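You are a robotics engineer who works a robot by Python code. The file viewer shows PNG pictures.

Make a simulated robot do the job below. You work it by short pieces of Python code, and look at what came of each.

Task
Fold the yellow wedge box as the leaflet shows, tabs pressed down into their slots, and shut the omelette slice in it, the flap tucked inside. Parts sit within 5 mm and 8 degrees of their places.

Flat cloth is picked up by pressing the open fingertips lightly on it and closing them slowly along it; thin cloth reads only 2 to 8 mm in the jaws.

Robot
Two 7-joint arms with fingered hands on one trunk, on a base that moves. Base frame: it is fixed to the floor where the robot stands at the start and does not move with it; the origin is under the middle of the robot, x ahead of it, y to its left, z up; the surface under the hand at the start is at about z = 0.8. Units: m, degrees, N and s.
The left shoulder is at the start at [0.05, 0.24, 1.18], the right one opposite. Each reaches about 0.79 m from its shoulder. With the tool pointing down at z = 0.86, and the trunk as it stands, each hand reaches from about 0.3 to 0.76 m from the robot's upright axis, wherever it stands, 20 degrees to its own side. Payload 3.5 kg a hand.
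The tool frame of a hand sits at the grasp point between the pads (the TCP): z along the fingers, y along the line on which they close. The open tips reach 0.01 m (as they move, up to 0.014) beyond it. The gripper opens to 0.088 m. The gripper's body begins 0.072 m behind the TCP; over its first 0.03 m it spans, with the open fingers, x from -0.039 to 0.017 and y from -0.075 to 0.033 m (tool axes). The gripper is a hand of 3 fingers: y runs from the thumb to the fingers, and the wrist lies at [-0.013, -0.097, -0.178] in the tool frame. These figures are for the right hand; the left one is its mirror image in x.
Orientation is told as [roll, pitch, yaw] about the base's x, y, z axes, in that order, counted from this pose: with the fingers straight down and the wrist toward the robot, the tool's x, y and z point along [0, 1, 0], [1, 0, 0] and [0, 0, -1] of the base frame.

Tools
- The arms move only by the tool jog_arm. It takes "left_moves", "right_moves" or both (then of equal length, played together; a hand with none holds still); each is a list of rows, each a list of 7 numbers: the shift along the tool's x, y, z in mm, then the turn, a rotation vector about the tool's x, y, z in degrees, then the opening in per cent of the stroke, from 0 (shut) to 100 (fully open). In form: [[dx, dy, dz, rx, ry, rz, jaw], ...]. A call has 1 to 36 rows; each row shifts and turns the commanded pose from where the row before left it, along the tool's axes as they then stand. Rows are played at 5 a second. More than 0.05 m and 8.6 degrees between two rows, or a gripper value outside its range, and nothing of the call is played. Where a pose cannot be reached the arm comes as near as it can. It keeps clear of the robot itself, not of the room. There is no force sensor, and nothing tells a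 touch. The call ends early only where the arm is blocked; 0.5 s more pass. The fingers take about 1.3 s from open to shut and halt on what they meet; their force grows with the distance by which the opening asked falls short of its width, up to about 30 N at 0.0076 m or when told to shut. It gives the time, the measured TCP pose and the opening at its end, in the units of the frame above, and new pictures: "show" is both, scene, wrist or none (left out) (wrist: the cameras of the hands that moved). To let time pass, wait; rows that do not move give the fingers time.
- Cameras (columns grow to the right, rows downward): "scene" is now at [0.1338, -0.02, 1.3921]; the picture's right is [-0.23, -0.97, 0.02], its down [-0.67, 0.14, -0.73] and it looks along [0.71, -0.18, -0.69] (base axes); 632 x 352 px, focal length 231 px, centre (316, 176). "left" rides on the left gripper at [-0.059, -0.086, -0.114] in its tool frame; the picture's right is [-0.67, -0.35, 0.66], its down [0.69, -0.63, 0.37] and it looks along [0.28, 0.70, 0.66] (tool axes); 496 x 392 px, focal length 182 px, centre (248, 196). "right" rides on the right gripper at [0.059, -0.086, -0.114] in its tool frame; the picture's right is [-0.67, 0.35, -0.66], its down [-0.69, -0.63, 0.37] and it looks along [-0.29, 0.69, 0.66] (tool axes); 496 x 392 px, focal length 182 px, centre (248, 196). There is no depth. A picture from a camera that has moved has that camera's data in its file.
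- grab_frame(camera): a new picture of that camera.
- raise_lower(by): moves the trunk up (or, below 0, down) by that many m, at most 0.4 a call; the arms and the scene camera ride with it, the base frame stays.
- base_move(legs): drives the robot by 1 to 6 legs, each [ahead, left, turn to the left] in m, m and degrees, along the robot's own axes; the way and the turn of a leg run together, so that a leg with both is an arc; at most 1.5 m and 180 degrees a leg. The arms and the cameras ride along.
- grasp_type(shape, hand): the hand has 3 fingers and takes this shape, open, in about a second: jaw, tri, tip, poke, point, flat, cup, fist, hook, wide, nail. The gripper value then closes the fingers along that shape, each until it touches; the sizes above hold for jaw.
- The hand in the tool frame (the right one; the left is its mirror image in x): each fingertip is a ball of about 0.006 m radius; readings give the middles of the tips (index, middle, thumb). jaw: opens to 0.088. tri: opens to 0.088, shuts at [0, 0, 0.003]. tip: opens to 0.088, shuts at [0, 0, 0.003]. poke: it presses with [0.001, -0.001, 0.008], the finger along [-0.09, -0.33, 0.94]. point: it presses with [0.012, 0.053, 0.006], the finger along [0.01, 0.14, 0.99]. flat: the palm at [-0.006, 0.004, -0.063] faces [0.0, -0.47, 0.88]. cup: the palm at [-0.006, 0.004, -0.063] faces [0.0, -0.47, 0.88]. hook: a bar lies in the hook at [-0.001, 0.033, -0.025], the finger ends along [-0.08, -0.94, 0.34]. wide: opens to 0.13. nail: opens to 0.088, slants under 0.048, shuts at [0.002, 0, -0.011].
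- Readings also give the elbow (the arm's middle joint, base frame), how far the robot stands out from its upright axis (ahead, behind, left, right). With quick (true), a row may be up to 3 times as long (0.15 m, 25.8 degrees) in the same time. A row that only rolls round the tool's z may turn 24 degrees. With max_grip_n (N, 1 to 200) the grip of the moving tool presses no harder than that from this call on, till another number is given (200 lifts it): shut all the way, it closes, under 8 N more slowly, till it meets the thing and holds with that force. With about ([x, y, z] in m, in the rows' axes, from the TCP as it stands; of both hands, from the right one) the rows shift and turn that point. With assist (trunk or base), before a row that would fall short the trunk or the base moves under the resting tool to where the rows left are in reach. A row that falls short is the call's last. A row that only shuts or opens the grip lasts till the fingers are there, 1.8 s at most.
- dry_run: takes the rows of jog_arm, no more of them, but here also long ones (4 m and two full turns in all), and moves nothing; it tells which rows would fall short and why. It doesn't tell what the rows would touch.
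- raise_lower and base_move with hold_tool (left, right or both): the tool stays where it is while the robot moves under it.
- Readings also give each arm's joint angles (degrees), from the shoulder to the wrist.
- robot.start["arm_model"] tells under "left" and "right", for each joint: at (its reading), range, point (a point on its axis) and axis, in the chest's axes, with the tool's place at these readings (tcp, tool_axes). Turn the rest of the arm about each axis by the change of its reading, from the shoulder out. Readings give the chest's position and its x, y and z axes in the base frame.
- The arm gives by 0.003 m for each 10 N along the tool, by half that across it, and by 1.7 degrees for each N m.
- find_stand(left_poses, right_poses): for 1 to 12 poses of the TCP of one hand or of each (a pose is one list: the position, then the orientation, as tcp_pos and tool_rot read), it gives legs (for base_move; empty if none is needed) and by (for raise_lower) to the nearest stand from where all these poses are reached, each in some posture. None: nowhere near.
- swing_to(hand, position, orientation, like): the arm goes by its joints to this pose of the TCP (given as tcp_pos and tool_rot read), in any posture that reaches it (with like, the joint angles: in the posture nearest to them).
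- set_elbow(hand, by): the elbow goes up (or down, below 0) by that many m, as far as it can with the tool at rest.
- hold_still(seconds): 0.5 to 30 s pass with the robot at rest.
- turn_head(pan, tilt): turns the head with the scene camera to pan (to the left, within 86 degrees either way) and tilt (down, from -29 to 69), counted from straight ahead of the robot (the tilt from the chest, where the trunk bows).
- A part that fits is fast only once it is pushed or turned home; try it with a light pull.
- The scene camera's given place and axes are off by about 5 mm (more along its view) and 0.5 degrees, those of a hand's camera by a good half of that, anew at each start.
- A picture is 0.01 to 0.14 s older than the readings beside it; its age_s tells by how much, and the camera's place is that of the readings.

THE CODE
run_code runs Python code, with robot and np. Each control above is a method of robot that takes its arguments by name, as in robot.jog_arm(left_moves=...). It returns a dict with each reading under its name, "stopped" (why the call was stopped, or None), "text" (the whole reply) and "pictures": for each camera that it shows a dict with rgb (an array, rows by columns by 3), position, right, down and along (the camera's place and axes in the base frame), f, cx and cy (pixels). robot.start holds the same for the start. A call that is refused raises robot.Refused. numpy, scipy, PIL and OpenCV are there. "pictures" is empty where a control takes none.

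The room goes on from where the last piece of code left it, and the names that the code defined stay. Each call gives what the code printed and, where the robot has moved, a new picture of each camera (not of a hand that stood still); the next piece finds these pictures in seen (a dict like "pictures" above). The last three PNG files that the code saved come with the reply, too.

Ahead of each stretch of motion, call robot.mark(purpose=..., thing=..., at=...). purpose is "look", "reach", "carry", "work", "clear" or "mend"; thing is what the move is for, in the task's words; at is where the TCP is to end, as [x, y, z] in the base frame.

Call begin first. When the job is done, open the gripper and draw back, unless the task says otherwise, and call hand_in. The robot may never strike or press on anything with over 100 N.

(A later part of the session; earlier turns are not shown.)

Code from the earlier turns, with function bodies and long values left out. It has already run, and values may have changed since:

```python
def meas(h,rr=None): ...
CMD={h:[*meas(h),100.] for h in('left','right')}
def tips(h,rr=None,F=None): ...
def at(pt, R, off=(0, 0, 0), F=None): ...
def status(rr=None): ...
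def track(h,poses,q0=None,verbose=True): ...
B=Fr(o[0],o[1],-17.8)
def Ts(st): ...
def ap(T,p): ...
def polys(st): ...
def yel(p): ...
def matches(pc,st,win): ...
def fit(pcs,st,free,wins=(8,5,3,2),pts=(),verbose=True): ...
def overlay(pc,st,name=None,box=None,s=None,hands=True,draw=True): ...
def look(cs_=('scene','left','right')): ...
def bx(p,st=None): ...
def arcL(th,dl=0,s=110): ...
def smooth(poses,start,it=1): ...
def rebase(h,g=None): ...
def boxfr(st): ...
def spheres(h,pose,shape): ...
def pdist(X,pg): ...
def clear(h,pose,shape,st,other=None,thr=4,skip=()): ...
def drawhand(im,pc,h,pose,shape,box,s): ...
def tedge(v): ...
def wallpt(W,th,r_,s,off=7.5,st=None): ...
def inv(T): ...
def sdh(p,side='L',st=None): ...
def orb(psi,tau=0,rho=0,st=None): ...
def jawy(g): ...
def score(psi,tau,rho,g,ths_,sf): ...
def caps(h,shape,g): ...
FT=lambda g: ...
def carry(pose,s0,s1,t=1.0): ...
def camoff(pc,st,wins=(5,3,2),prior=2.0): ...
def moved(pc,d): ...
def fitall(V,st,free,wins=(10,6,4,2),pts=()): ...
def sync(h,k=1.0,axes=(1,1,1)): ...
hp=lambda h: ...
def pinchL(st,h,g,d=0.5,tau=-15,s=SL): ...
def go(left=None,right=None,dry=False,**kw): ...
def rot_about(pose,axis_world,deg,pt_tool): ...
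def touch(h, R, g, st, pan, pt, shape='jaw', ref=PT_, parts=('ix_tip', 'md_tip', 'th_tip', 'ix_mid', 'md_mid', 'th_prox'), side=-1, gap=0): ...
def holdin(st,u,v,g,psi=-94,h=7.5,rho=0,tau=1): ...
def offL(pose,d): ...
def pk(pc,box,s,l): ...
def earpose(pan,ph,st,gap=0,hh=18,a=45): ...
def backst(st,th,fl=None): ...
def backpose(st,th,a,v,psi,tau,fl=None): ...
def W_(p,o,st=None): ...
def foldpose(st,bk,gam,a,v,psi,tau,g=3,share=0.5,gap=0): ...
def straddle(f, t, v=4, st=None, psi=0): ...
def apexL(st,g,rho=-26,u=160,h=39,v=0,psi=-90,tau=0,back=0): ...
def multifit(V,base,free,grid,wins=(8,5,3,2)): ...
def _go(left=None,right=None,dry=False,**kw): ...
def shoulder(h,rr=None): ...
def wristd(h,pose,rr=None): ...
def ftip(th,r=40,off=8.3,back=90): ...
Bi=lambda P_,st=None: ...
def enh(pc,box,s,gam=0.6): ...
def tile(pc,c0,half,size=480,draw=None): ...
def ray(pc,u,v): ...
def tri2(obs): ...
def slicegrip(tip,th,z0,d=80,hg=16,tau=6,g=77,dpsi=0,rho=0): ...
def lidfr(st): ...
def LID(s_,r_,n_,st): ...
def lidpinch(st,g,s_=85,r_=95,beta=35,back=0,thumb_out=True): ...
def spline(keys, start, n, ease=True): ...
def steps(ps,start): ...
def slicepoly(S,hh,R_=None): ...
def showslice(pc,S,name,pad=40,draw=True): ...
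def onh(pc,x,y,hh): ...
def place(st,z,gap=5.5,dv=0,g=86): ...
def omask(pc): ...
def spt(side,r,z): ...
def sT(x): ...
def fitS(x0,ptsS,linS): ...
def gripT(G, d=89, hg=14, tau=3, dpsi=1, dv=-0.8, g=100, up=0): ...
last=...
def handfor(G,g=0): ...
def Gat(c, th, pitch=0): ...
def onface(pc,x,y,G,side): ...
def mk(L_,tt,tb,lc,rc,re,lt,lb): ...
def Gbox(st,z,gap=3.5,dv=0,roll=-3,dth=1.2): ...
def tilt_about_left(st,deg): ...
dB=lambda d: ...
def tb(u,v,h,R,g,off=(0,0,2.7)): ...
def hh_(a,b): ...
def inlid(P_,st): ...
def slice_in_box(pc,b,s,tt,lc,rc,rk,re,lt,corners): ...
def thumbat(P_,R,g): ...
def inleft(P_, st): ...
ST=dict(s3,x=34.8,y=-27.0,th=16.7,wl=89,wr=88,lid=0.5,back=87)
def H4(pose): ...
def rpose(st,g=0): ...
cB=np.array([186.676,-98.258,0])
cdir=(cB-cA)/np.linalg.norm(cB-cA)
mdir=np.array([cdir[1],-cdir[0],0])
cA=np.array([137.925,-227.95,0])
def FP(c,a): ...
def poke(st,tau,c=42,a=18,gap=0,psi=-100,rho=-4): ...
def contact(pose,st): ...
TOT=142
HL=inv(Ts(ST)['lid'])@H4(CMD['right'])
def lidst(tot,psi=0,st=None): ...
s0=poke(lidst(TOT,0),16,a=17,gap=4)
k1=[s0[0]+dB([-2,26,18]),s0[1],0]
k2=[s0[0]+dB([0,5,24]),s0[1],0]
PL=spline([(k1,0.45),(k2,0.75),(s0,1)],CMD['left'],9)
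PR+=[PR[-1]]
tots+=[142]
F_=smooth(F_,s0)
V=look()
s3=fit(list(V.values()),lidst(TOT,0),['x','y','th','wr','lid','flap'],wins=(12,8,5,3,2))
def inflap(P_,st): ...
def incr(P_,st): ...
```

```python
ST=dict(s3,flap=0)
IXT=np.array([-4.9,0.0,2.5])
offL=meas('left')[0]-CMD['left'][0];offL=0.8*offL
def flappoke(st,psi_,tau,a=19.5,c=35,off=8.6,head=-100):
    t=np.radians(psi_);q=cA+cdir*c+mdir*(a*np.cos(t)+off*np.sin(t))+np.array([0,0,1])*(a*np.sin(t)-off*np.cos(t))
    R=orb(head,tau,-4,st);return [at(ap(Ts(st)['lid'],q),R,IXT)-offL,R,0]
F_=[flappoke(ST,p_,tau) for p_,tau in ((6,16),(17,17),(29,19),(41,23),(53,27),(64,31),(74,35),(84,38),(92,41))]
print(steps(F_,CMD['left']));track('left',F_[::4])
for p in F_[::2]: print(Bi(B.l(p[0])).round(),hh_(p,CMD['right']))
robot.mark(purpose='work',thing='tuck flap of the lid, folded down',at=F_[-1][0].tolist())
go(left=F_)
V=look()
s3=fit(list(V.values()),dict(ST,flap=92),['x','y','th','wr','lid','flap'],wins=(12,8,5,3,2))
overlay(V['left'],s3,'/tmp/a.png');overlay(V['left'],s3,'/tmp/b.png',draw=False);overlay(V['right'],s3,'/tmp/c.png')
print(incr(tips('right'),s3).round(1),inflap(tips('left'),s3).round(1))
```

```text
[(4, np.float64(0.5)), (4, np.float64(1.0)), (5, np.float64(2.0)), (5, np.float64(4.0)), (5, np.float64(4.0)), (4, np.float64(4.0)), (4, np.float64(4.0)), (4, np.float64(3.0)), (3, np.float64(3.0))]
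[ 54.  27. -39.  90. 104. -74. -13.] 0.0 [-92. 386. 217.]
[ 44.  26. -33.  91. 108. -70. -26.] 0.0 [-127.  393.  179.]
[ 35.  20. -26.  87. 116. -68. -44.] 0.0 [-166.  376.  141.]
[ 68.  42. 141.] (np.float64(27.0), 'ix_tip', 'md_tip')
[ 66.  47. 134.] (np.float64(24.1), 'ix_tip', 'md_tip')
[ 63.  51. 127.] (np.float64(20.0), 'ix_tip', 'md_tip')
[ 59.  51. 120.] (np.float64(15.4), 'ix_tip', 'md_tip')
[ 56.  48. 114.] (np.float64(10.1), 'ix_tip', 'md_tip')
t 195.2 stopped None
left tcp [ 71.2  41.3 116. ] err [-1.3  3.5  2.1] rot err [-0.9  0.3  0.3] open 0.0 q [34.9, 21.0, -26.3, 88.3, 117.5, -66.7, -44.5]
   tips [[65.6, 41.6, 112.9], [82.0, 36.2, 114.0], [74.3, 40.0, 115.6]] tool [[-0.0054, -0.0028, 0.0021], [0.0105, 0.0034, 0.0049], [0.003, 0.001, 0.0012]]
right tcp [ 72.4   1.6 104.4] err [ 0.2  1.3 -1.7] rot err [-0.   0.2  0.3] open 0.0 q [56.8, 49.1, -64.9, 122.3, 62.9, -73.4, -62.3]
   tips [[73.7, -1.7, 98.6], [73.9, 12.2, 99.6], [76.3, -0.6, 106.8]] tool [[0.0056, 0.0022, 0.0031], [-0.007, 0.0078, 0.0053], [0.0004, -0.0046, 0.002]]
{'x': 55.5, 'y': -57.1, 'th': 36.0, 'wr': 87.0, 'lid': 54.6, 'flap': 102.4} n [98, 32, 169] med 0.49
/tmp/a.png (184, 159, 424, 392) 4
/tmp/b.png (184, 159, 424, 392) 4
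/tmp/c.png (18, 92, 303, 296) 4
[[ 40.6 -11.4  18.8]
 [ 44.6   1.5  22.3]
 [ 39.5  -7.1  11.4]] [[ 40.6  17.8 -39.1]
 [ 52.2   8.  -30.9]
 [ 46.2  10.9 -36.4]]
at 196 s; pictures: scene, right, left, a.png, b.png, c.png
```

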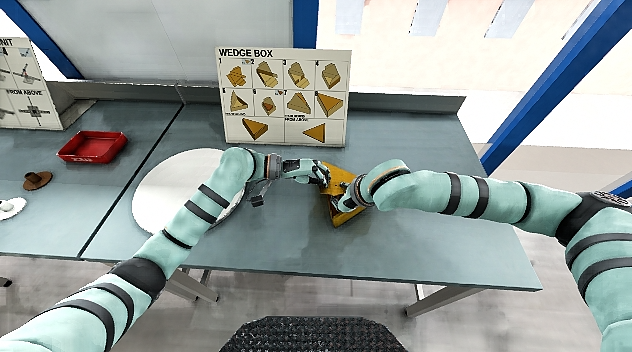

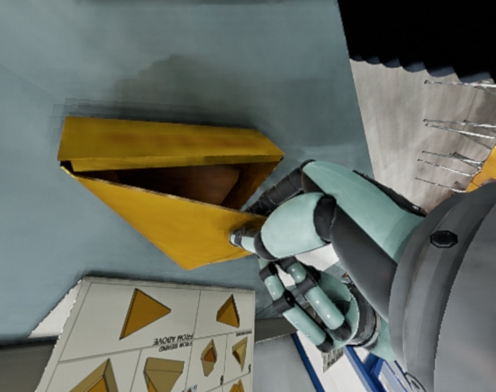

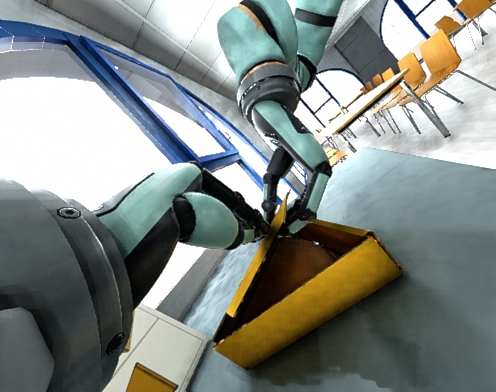

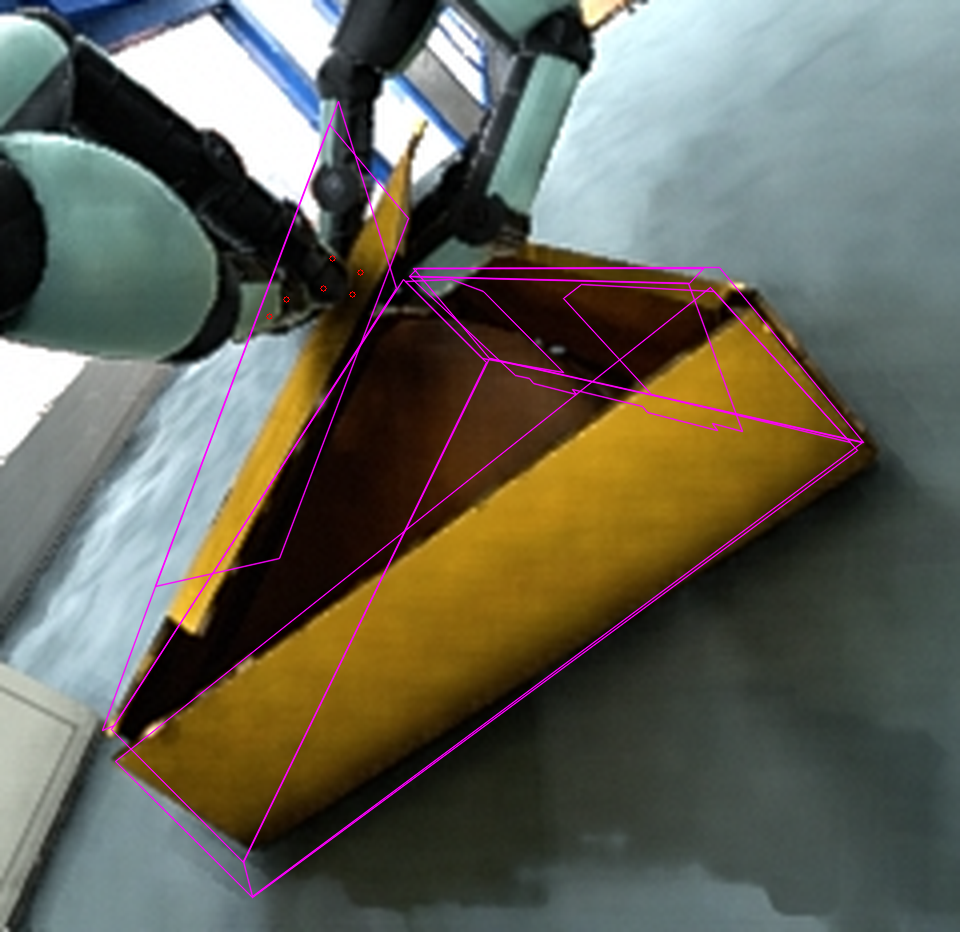

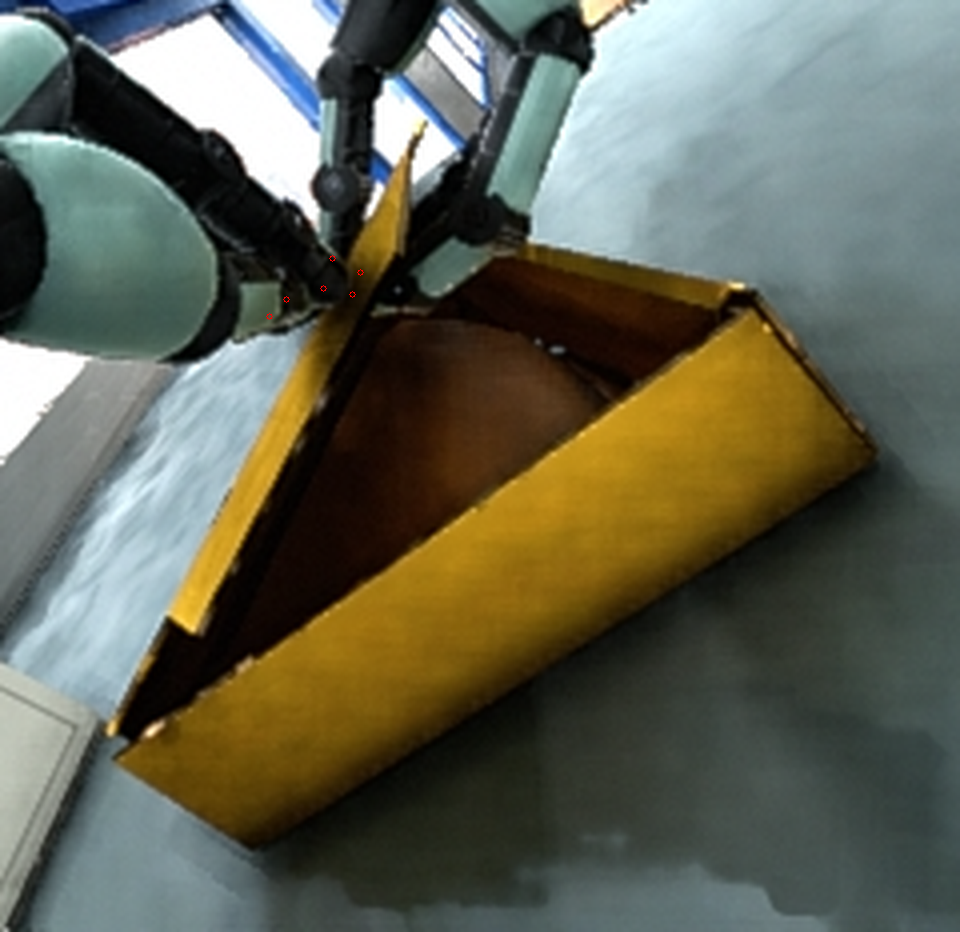

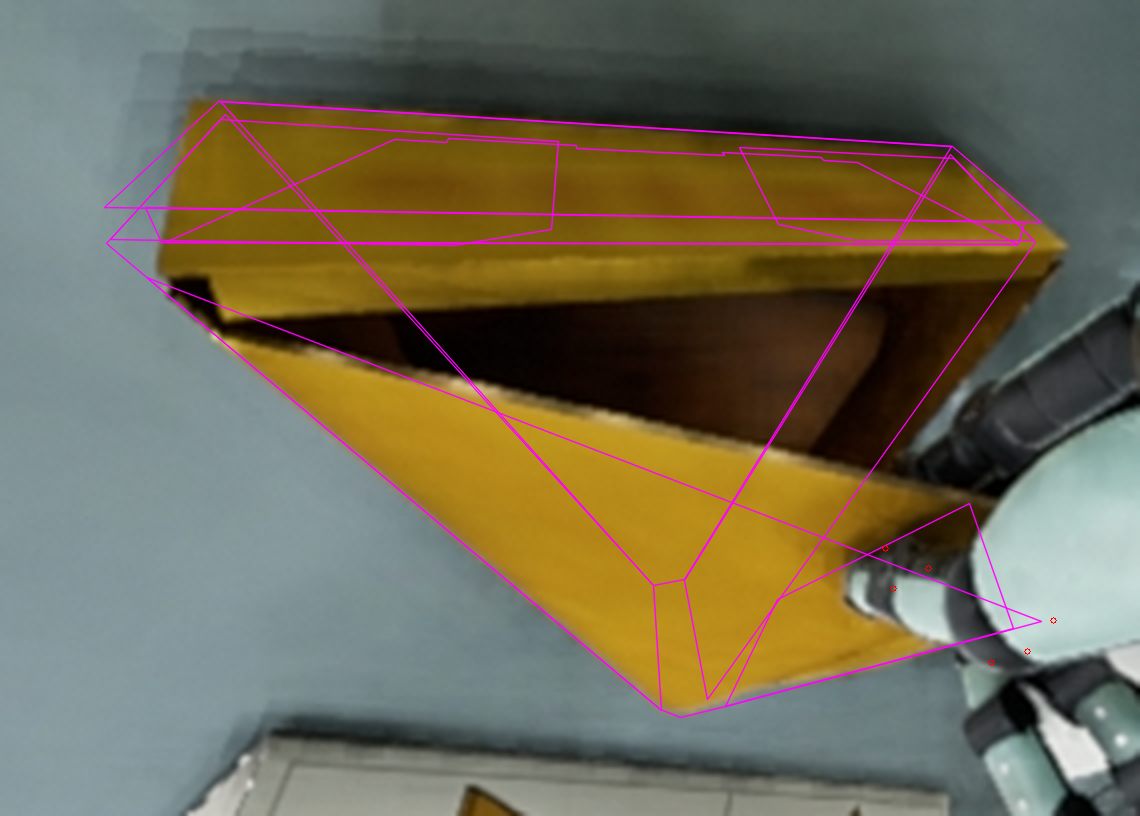

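```python
L_=V['left'];R_=V['right']
pts=pk(L_,(184,159),4,[('floor',(0,81.5,-1),876,457),('floor',(176,7,-1),258,848),('wl',(196.5,53.4,-1),115,758),('wl',(22.8,127.8,-1),757,308),('lid',(137.9,-228,-1),420,123),('flap',(204.4,-129.3,-1),200,633),('flap',(186.7,-98.3,-1),167,617),('lid',(201,-58.8,-1),110,732)])
pts+=pk(R_,(18,92),4,[('back',(0,-80.5,-2),192,100),('back',(0,80.5,-2),950,147),('back',(-52.3,80.5,-2),1068,245),('back',(-52.3,-80.5,-2),157,273),('lid',(28.6,-125.3,-2),215,338),('lid',(201,-58.8,-2),680,713)])
s0_=dict(ST,x=50,y=-50,z=15,th=33,ry=8,rx=0,flap=35)
s4=fit(list(V.values()),s0_,['x','y','z','th','rx','ry','wr','lid','flap'],wins=(0.1,4,3,2),pts=pts)
for c in V: overlay(V[c],s4,f'/tmp/v_{c}.png')
print(polys(s4)['floor'].round(1));print(incr(tips('right'),s4).round(1),inflap(tips('left'),s4).round(1))
```

```text
{'x': 49.7, 'y': -55.9, 'z': 11.2, 'th': 31.8, 'rx': -9.0, 'ry': 3.3, 'wr': 88.5, 'lid': 60.8, 'flap': 14.6} n [115, 103, 160] med 0.32
/tmp/v_scene.png (292, 135, 409, 253) 8
/tmp/v_left.png (185, 165, 428, 392) 4
/tmp/v_right.png (30, 91, 329, 295) 3
[[ 7.300e+00  1.110e+01 -1.300e+00]
 [ 9.220e+01 -1.229e+02  2.380e+01]
 [ 2.021e+02  3.200e+01  2.000e+00]
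 [ 1.959e+02  4.170e+01  2.000e-01]]
[[ 43.7 -27.    2.4]
 [ 45.7 -13.2   3.4]
 [ 43.3 -24.5  -5.9]] [[ 37.7  17.9  -5.8]
 [ 51.5   9.6 -12.1]
 [ 44.5  14.6 -11.3]]
at 196 s; pictures: v_scene.png, v_left.png, v_right.png
```

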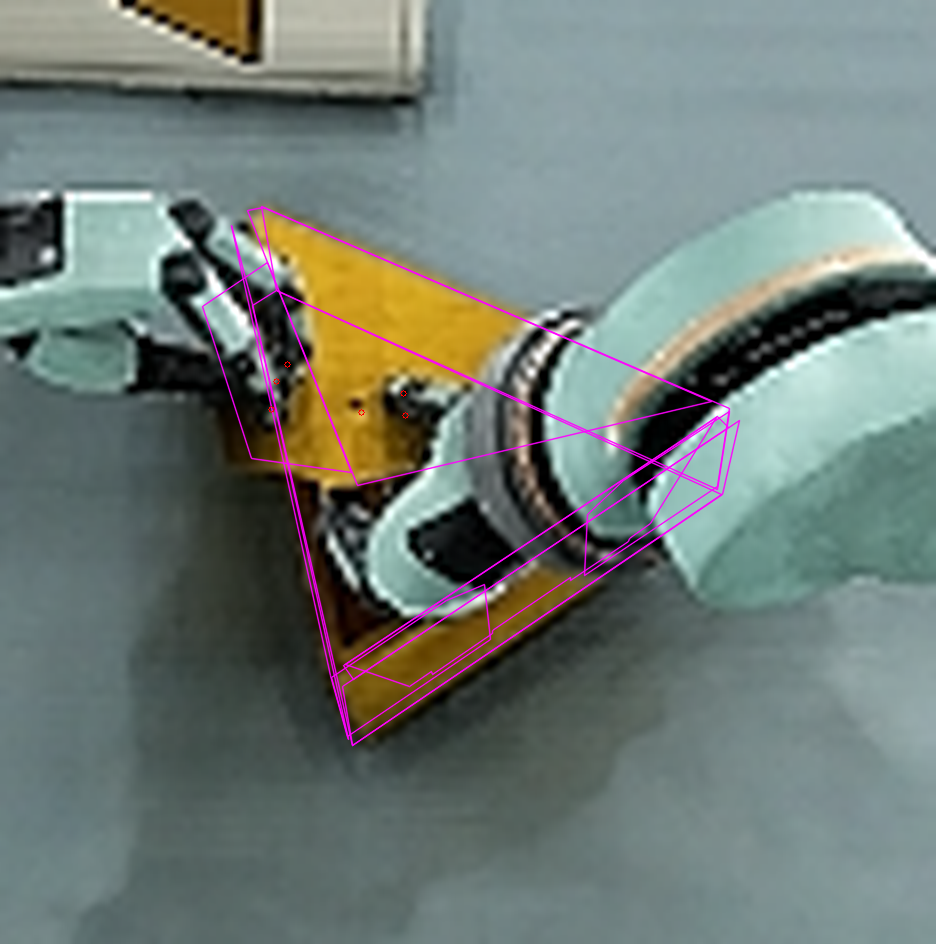

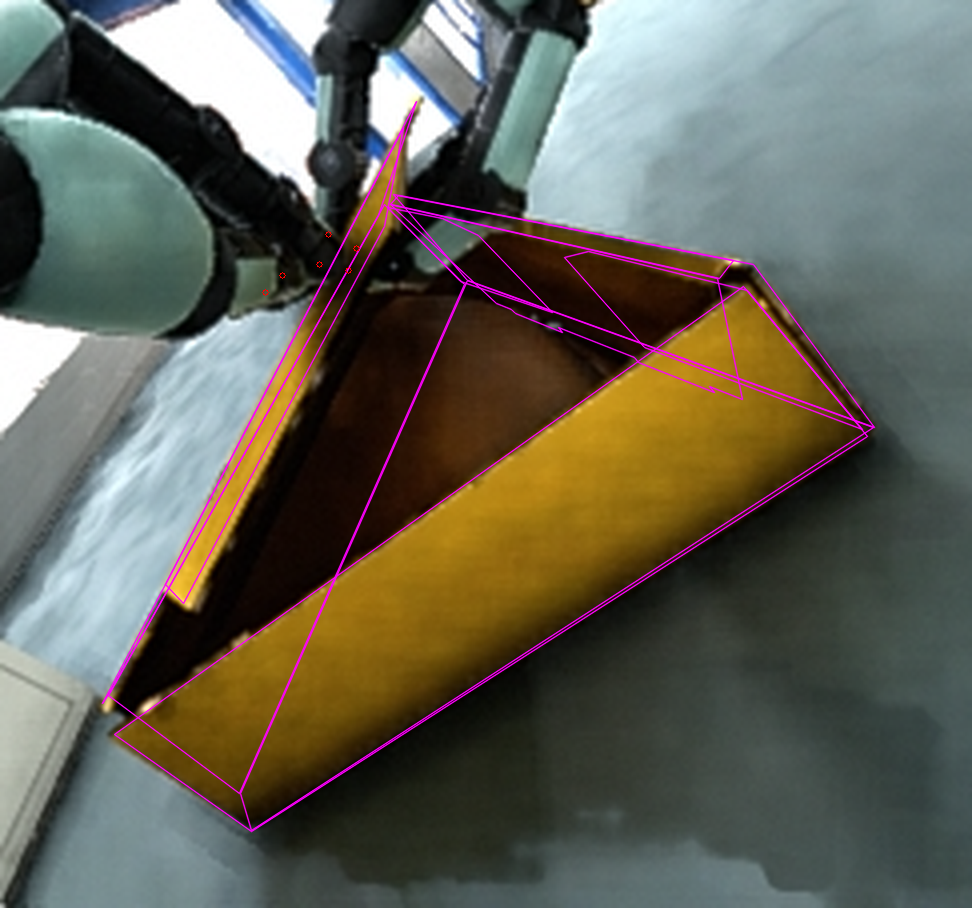

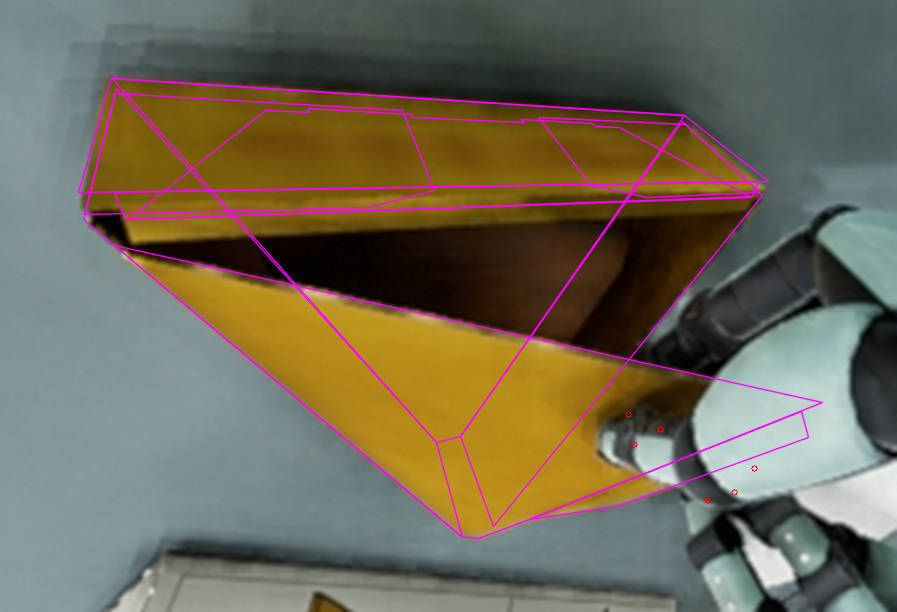

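```python
back_=[flappoke(ST,p_,tau) for p_,tau in ((80,34),(64,27),(48,20),(32,14),(16,8),(0,3))]
e_=flappoke(ST,0,-3,off=20);back_+=[e_]
print(steps(back_,CMD['left']))
robot.mark(purpose='mend',thing='wedge box, let down flat again',at=e_[0].tolist())
go(left=back_)
V=look()
s3=multifit(V,dict(ST,wr=88,lid=52.5),['x','y','th','wr','lid','flap','back'],dict(x=[32,40,48],y=[-26,-36,-46],th=[17,24,31]),wins=(12,8,5,3,2))
for c in V: overlay(V[c],s3,f'/tmp/v_{c}.png')
print(incr(tips('right'),s3).round(1),inflap(tips('left'),s3).round(1))
```

```text
[(4, np.float64(7.0)), (6, np.float64(7.0)), (6, np.float64(7.0)), (6, np.float64(6.0)), (6, np.float64(6.0)), (6, np.float64(5.0)), (12, np.float64(6.0))]
t 198.3 stopped None
left tcp [ 90.5  28.6 148.9] err [-0.8  1.8 -1.2] rot err [-0.7  0.2  0.2] open 0.0 q [68.8, 26.4, -50.2, 84.5, 105.8, -85.4, 3.9]
   tips [[85.8, 28.7, 146.9], [100.3, 26.2, 144.0], [93.5, 28.0, 147.4]] tool [[-0.0045, -0.0005, 0.0024], [0.0098, 0.0037, 0.004], [0.003, 0.001, 0.0012]]
right tcp [ 73.3   2.8 106.5] err [1.1 2.5 0.4] rot err [0.1 0.1 0.1] open 0.0 q [57.0, 49.1, -64.8, 122.4, 63.0, -73.7, -62.0]
   tips [[74.4, -0.2, 100.1], [75.9, 13.8, 108.3], [77.9, -0.4, 109.0]] tool [[0.0057, 0.0029, 0.0033], [-0.0106, 0.0026, 0.0034], [0.0012, -0.0056, 0.0024]]
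[np.float64(2.0), np.float64(1.9), np.float64(1.89)] {'x': 40, 'y': -26, 'th': 24}
{'x': 36.5, 'y': -27.0, 'th': 21.8, 'wr': 86.1, 'lid': 55.7, 'flap': -2.5, 'back': 86.4} n [159, 150, 153] med 0.3
/tmp/v_scene.png (295, 135, 404, 253) 8
/tmp/v_left.png (208, 145, 407, 325) 5
/tmp/v_right.png (84, 69, 328, 299) 4
[[ 43.5 -29.5   4.9]
 [ 42.4 -13.3   4. ]
 [ 42.6 -25.4  -3.8]] [[ 35.3  18.8 -23.5]
 [ 49.3  17.5 -28.7]
 [ 41.9  19.6 -27.5]]
at 199 s; pictures: scene, right, left, v_scene.png, v_left.png, v_right.png
```

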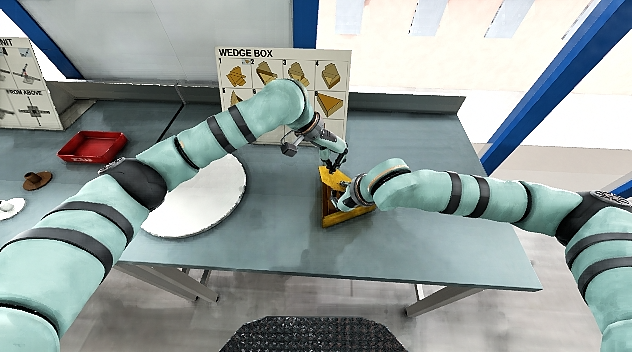

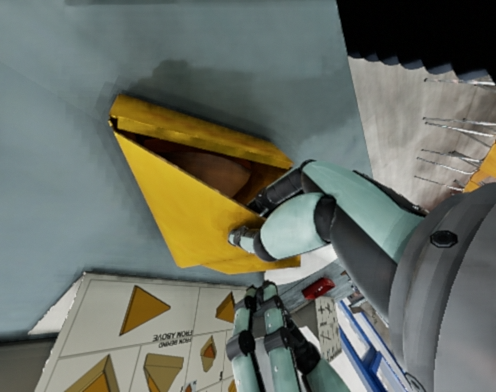

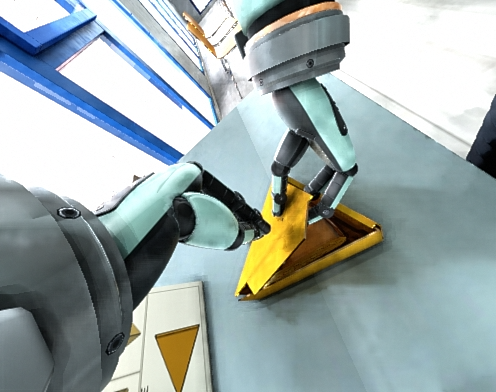

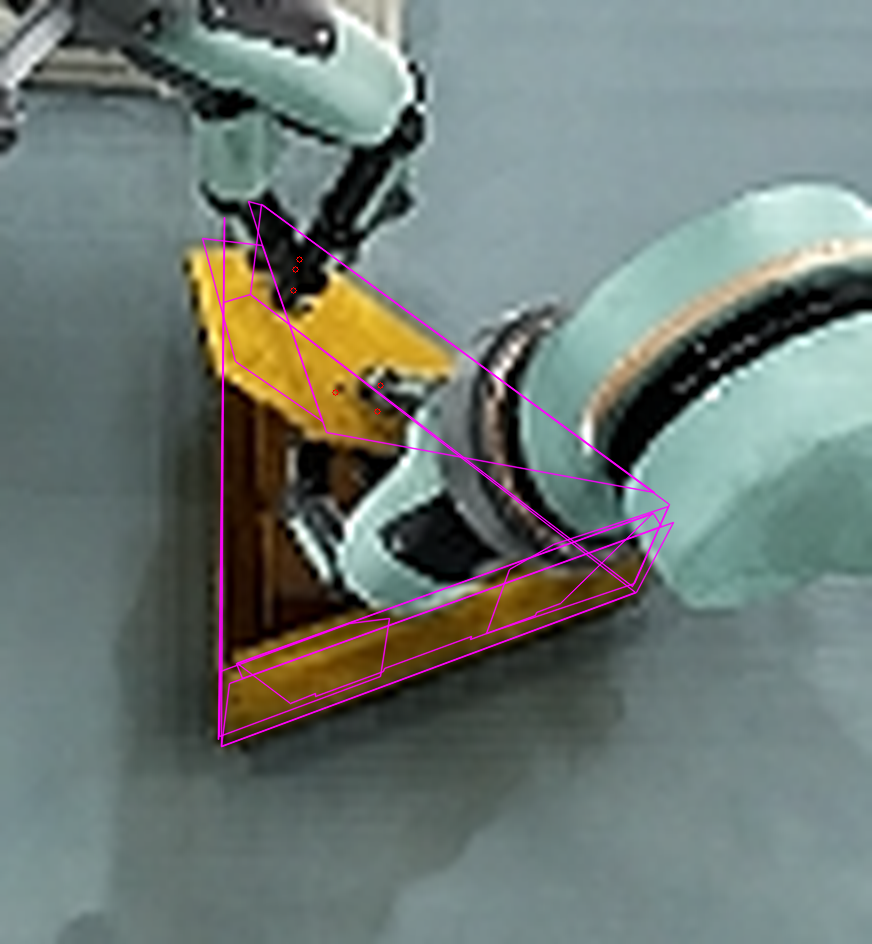

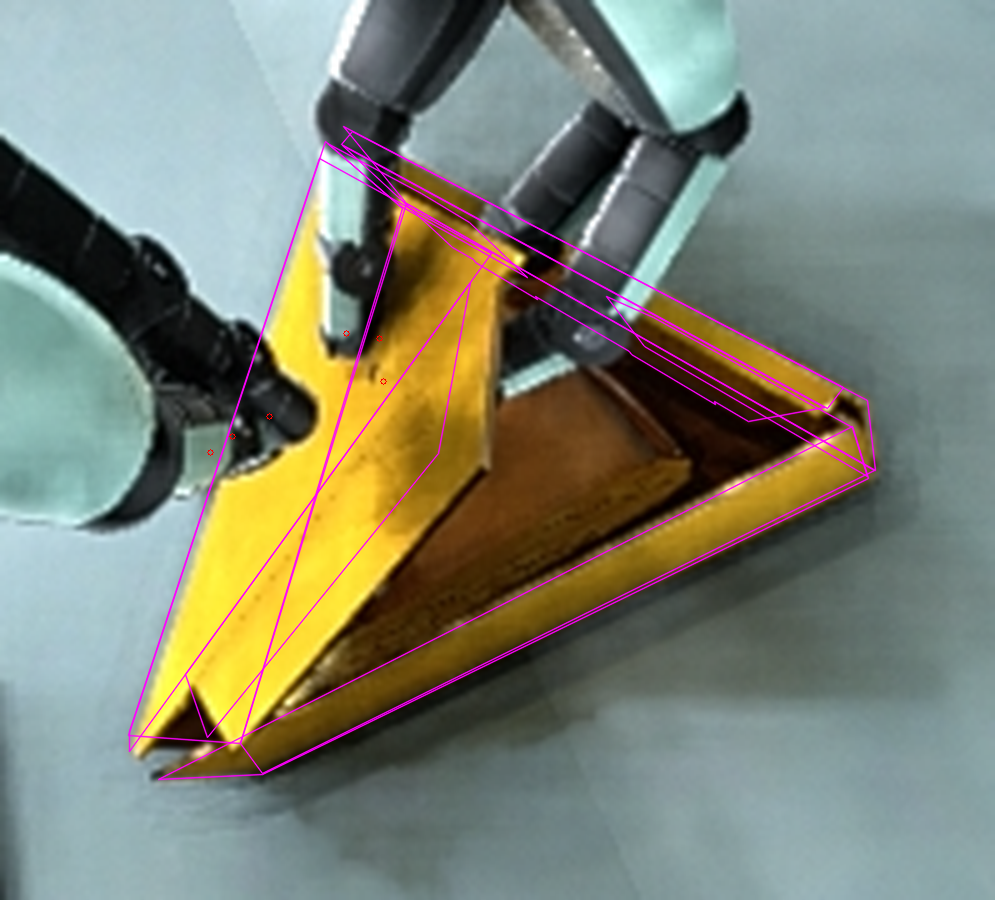

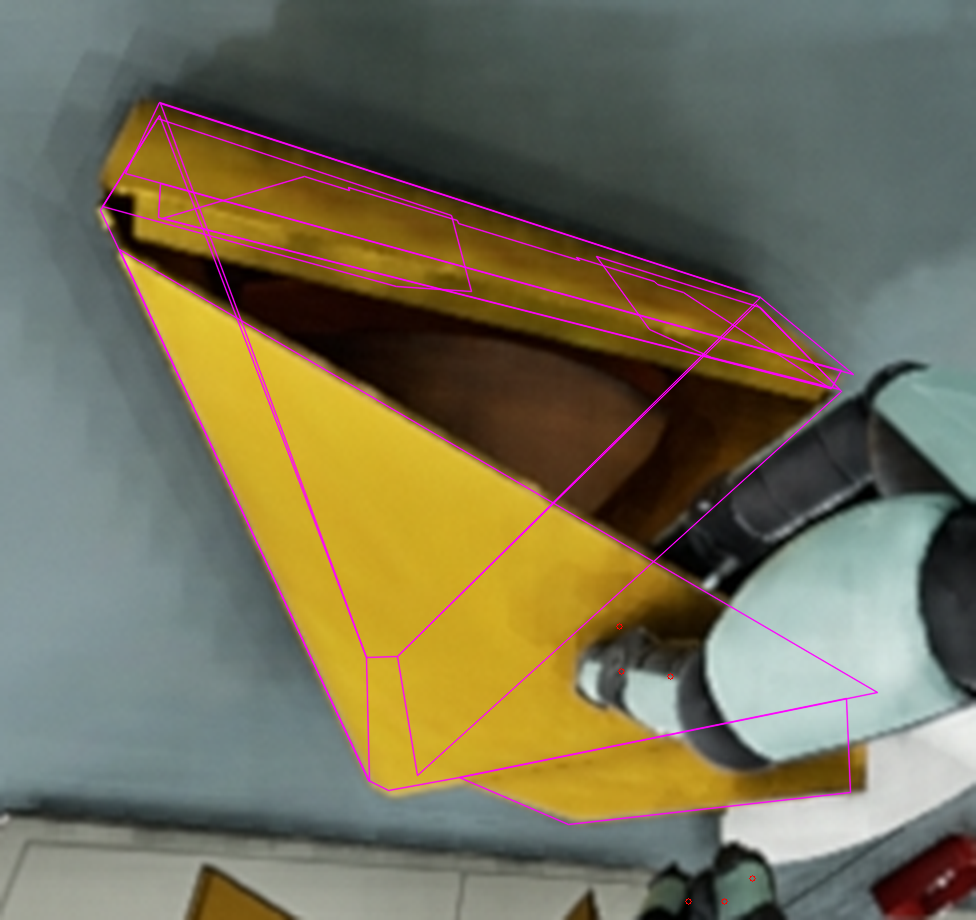

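```python
import inspect
print(ST); print(s3)
V=look()
print(V.keys())
```

```text
{'x': 32.49576340514017, 'y': -24.081587592541986, 'th': 16.206115696316214, 'z': -0.5, 'rx': 0, 'ry': 0, 'wl': 89, 'el': 113, 'wr': 88.00060368696498, 'er': 113, 'lid': 52.30274396925171, 'flap': 0, 'back': 87, 'strip': 90, 'inner': 90}
{'x': 36.46262940153024, 'y': -27.008241182891982, 'th': 21.8007818206616, 'z': -0.5, 'rx': 0, 'ry': 0, 'wl': 89, 'el': 113, 'wr': 86.13072693991924, 'er': 113, 'lid': 55.72623797033318, 'flap': -2.511480857478746, 'back': 86.41973256226719, 'strip': 90, 'inner': 90}
dict_keys(['scene', 'left', 'right'])
at 202 s; pictures: none, as the robot has not moved
```

```python
from PIL import Image
for k in V: 
    print(k,V[k]['rgb'].shape,V[k]['position'])
im=[Image.fromarray(V[k]['rgb'].astype('uint8')) for k in V]
for k,i in zip(V,im):
    i.resize((i.width*3,i.height*3),Image.LANCZOS).save(f'/tmp/raw_{k}.png')
import dis
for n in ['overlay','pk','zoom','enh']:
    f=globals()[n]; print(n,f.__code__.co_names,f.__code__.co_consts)
print(status())
```

```text
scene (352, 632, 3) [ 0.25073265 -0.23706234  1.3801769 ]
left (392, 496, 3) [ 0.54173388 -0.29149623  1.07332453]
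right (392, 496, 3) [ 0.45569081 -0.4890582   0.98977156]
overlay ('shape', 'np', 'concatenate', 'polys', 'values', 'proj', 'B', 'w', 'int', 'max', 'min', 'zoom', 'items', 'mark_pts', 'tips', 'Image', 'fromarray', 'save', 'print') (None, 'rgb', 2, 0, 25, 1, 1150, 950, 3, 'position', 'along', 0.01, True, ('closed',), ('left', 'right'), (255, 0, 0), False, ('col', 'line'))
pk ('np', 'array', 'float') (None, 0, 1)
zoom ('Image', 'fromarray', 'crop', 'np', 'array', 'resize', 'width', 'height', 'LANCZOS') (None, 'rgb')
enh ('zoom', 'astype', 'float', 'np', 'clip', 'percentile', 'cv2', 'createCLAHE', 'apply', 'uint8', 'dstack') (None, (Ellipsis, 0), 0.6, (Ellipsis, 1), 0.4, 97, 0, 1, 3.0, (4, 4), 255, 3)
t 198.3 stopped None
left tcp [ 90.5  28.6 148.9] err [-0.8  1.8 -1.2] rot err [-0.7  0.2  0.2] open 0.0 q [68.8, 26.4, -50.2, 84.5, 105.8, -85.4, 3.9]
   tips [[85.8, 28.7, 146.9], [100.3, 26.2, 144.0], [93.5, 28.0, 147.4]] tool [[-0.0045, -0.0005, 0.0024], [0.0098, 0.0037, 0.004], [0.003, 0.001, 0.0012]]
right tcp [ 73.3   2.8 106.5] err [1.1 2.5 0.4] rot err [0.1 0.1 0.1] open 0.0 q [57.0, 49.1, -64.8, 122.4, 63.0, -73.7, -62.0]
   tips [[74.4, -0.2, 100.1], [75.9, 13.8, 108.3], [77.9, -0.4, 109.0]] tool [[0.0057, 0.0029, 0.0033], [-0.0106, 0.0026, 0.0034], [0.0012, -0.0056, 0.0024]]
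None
at 202 s; pictures: raw_scene.png, raw_left.png, raw_right.png
```

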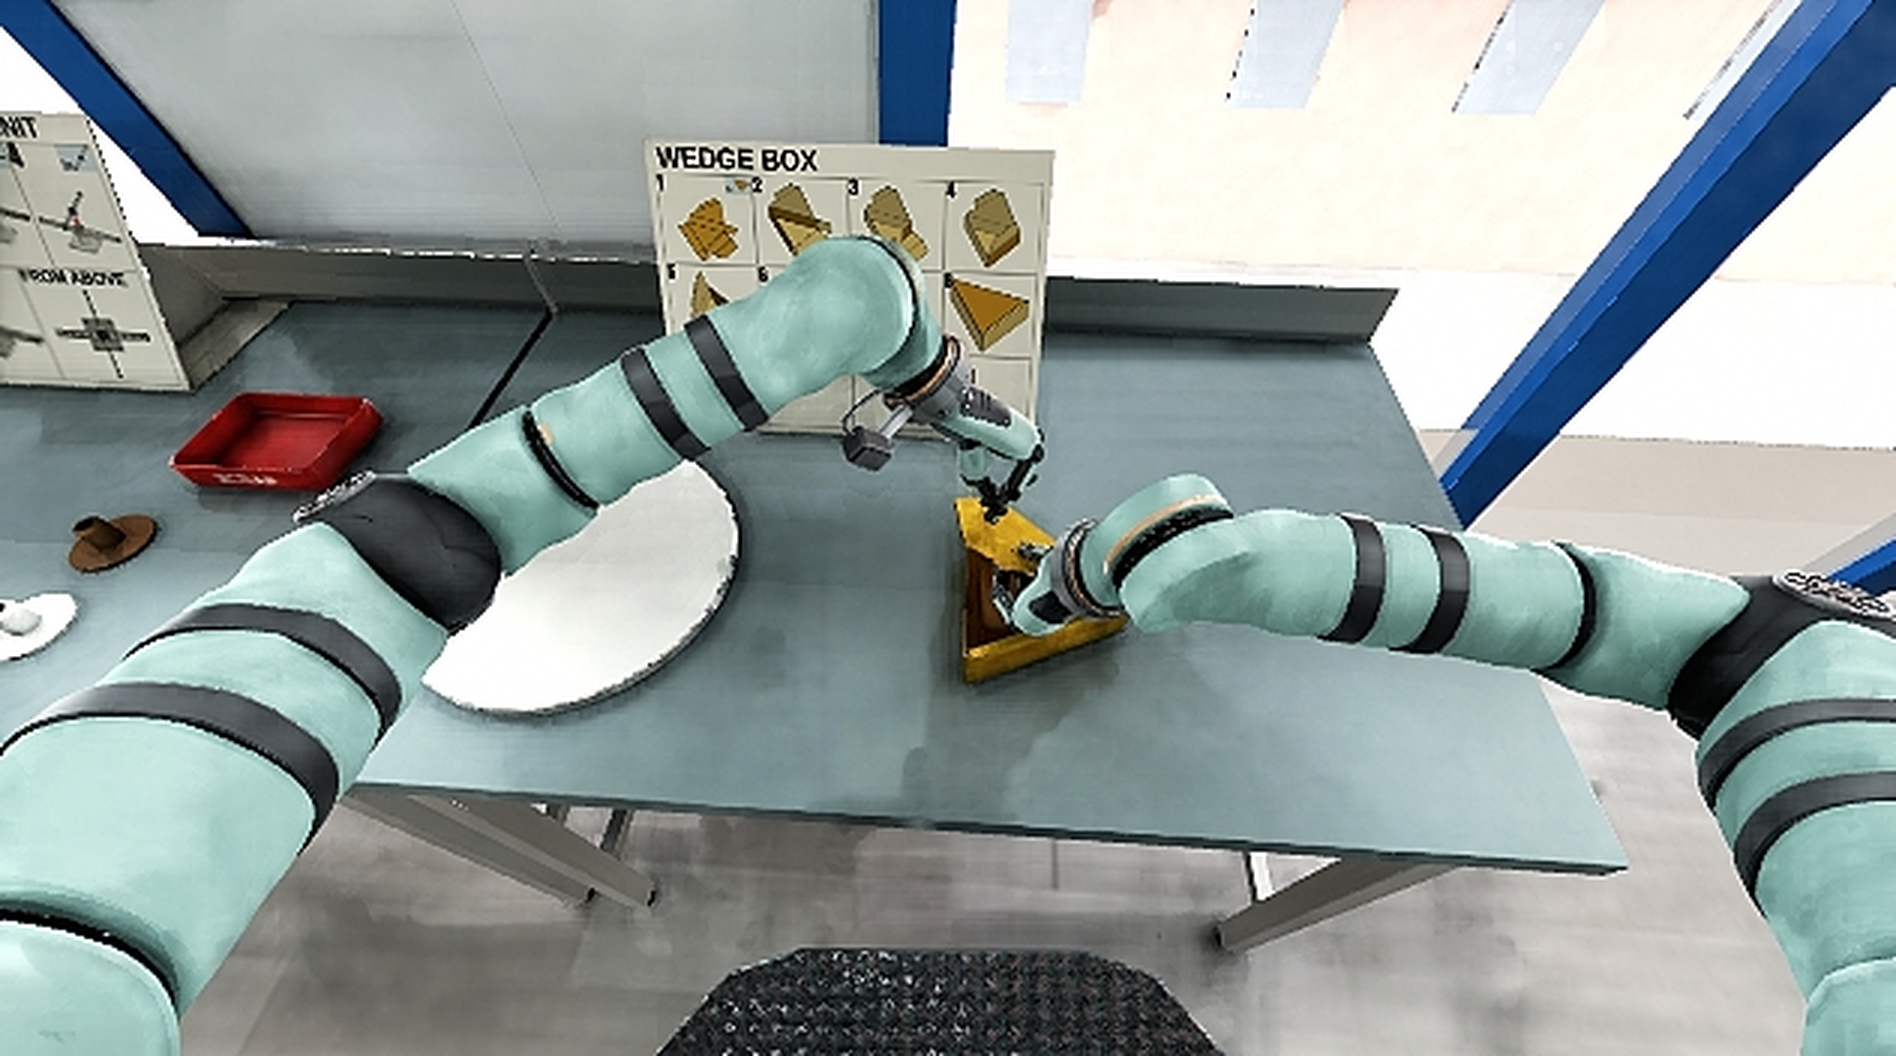

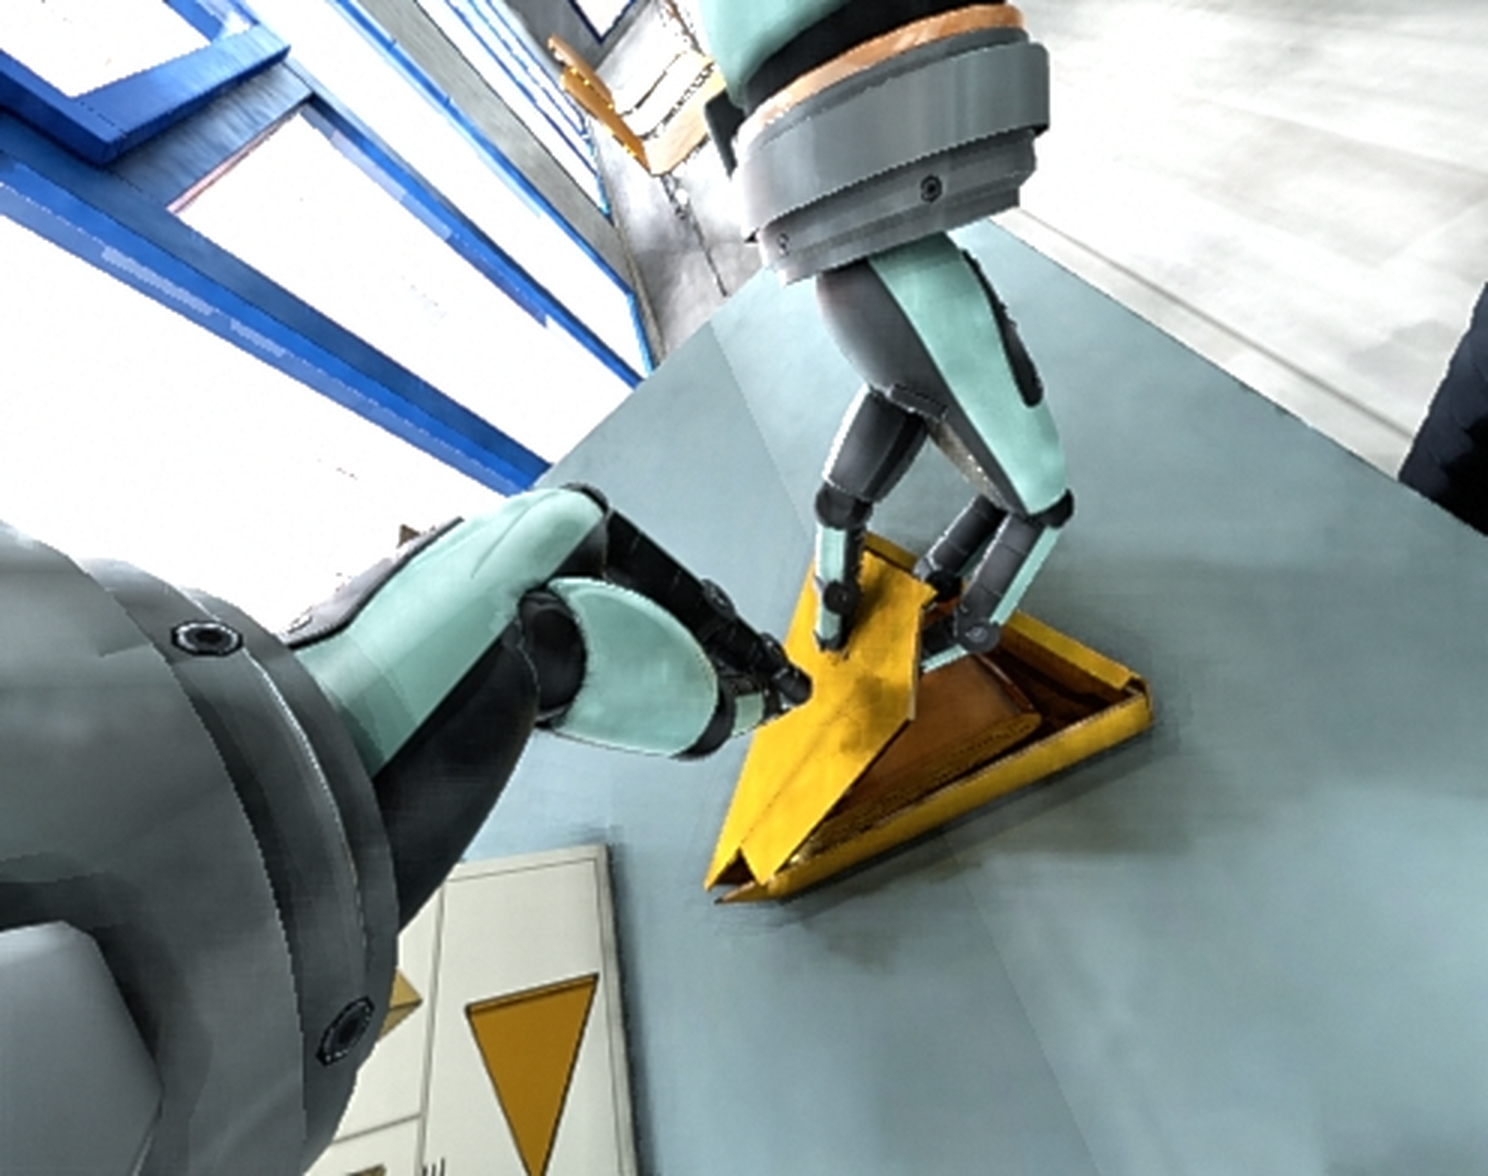

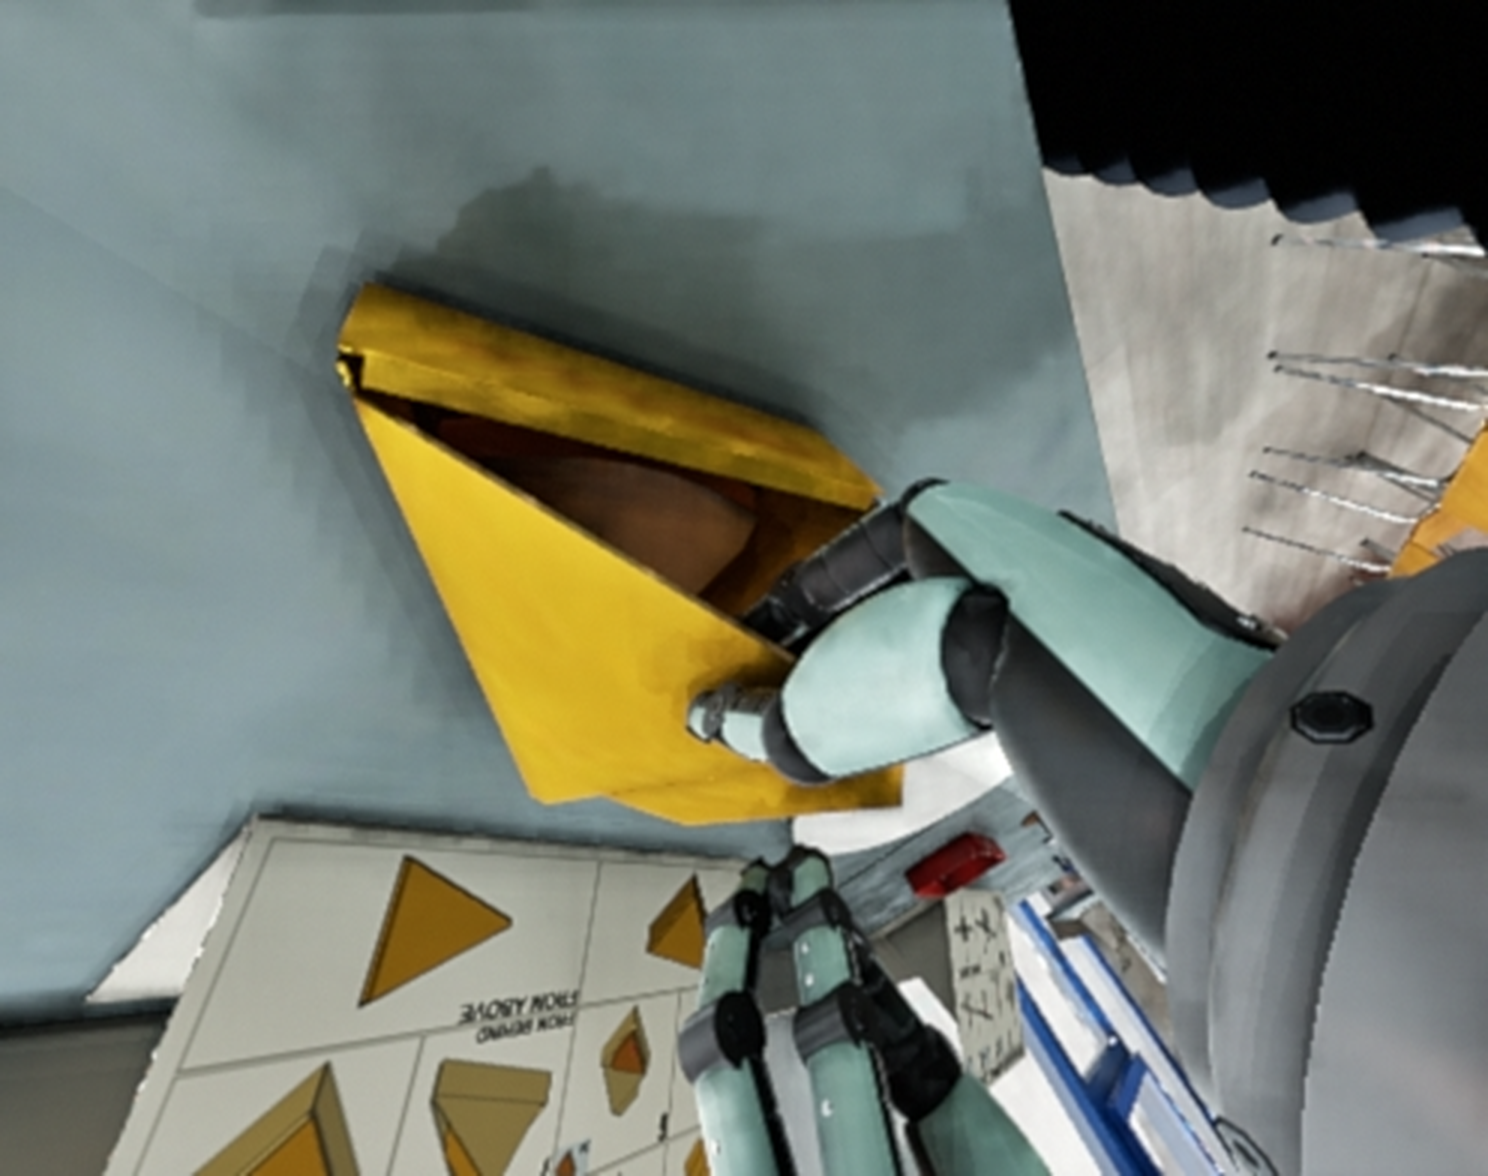

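```python
ST=dict(s3)
overlay(V['left'],ST,'/tmp/oL.png',box=(220,160,400,320),s=7)
overlay(V['right'],ST,'/tmp/oR.png',box=(100,80,320,290),s=5)
overlay(V['scene'],ST,'/tmp/oS.png',box=(305,150,390,240),s=11)
P=polys(ST)
for k,v in P.items(): print(k,np.round(v,1).tolist())
print(cA,cdir,mdir)
```

```text
/tmp/oL.png (220, 160, 400, 320) 7
/tmp/oR.png (100, 80, 320, 290) 5
/tmp/oS.png (305, 150, 390, 240) 11
floor [[6.6, 47.5, -0.5], [66.3, -101.6, -0.5], [202.0, 33.0, -0.5], [197.7, 43.7, -0.5]]
wl [[8.9, 48.4, -0.5], [8.9, 49.3, 51.2], [197.8, 44.7, 51.2], [197.8, 43.8, -0.5]]
el [[8.9, 48.5, 2.0], [31.0, -7.3, 3.0], [31.0, -6.6, 44.0], [25.5, 7.5, 50.5], [8.9, 49.3, 49.8]]
wr [[68.5, -100.7, -0.5], [71.0, -103.1, 51.1], [204.6, 30.5, 51.1], [202.2, 33.0, -0.5]]
er [[68.6, -100.8, 2.0], [46.2, -45.3, 5.7], [48.2, -47.2, 46.6], [54.1, -61.4, 52.5], [70.9, -103.1, 49.7]]
lid [[75.5, -98.6, 51.1], [41.5, 20.2, 135.9], [164.9, 32.4, 74.2], [202.3, 35.7, 55.3], [203.9, 29.8, 51.1]]
flap [[164.9, 32.4, 74.2], [148.6, 54.5, 97.0], [65.2, 46.3, 138.8], [47.4, 20.8, 133.0]]
back [[6.6, 47.7, -0.5], [3.5, 46.5, 51.7], [63.3, -103.0, 51.7], [66.4, -101.8, -0.5]]
strip [[5.2, 42.3, 51.7], [10.3, 44.4, 52.0], [66.8, -96.7, 52.0], [61.7, -98.8, 51.7]]
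inner [[10.5, 43.9, 52.0], [22.0, 23.8, 0.6], [25.5, 14.9, 0.6], [25.7, 15.0, -1.8], [35.3, -9.1, -1.8], [35.2, -9.2, 0.6], [47.8, -40.8, 0.6], [48.0, -40.7, -1.8], [57.6, -64.9, -1.8], [57.5, -64.9, 0.6], [61.0, -73.8, 0.6], [66.6, -96.3, 52.0]]
[ 137.925 -227.95     0.   ] [0.35168651 0.93611783 0.        ] [ 0.93611783 -0.35168651  0.        ]
at 202 s; pictures: oL.png, oR.png, oS.png
```

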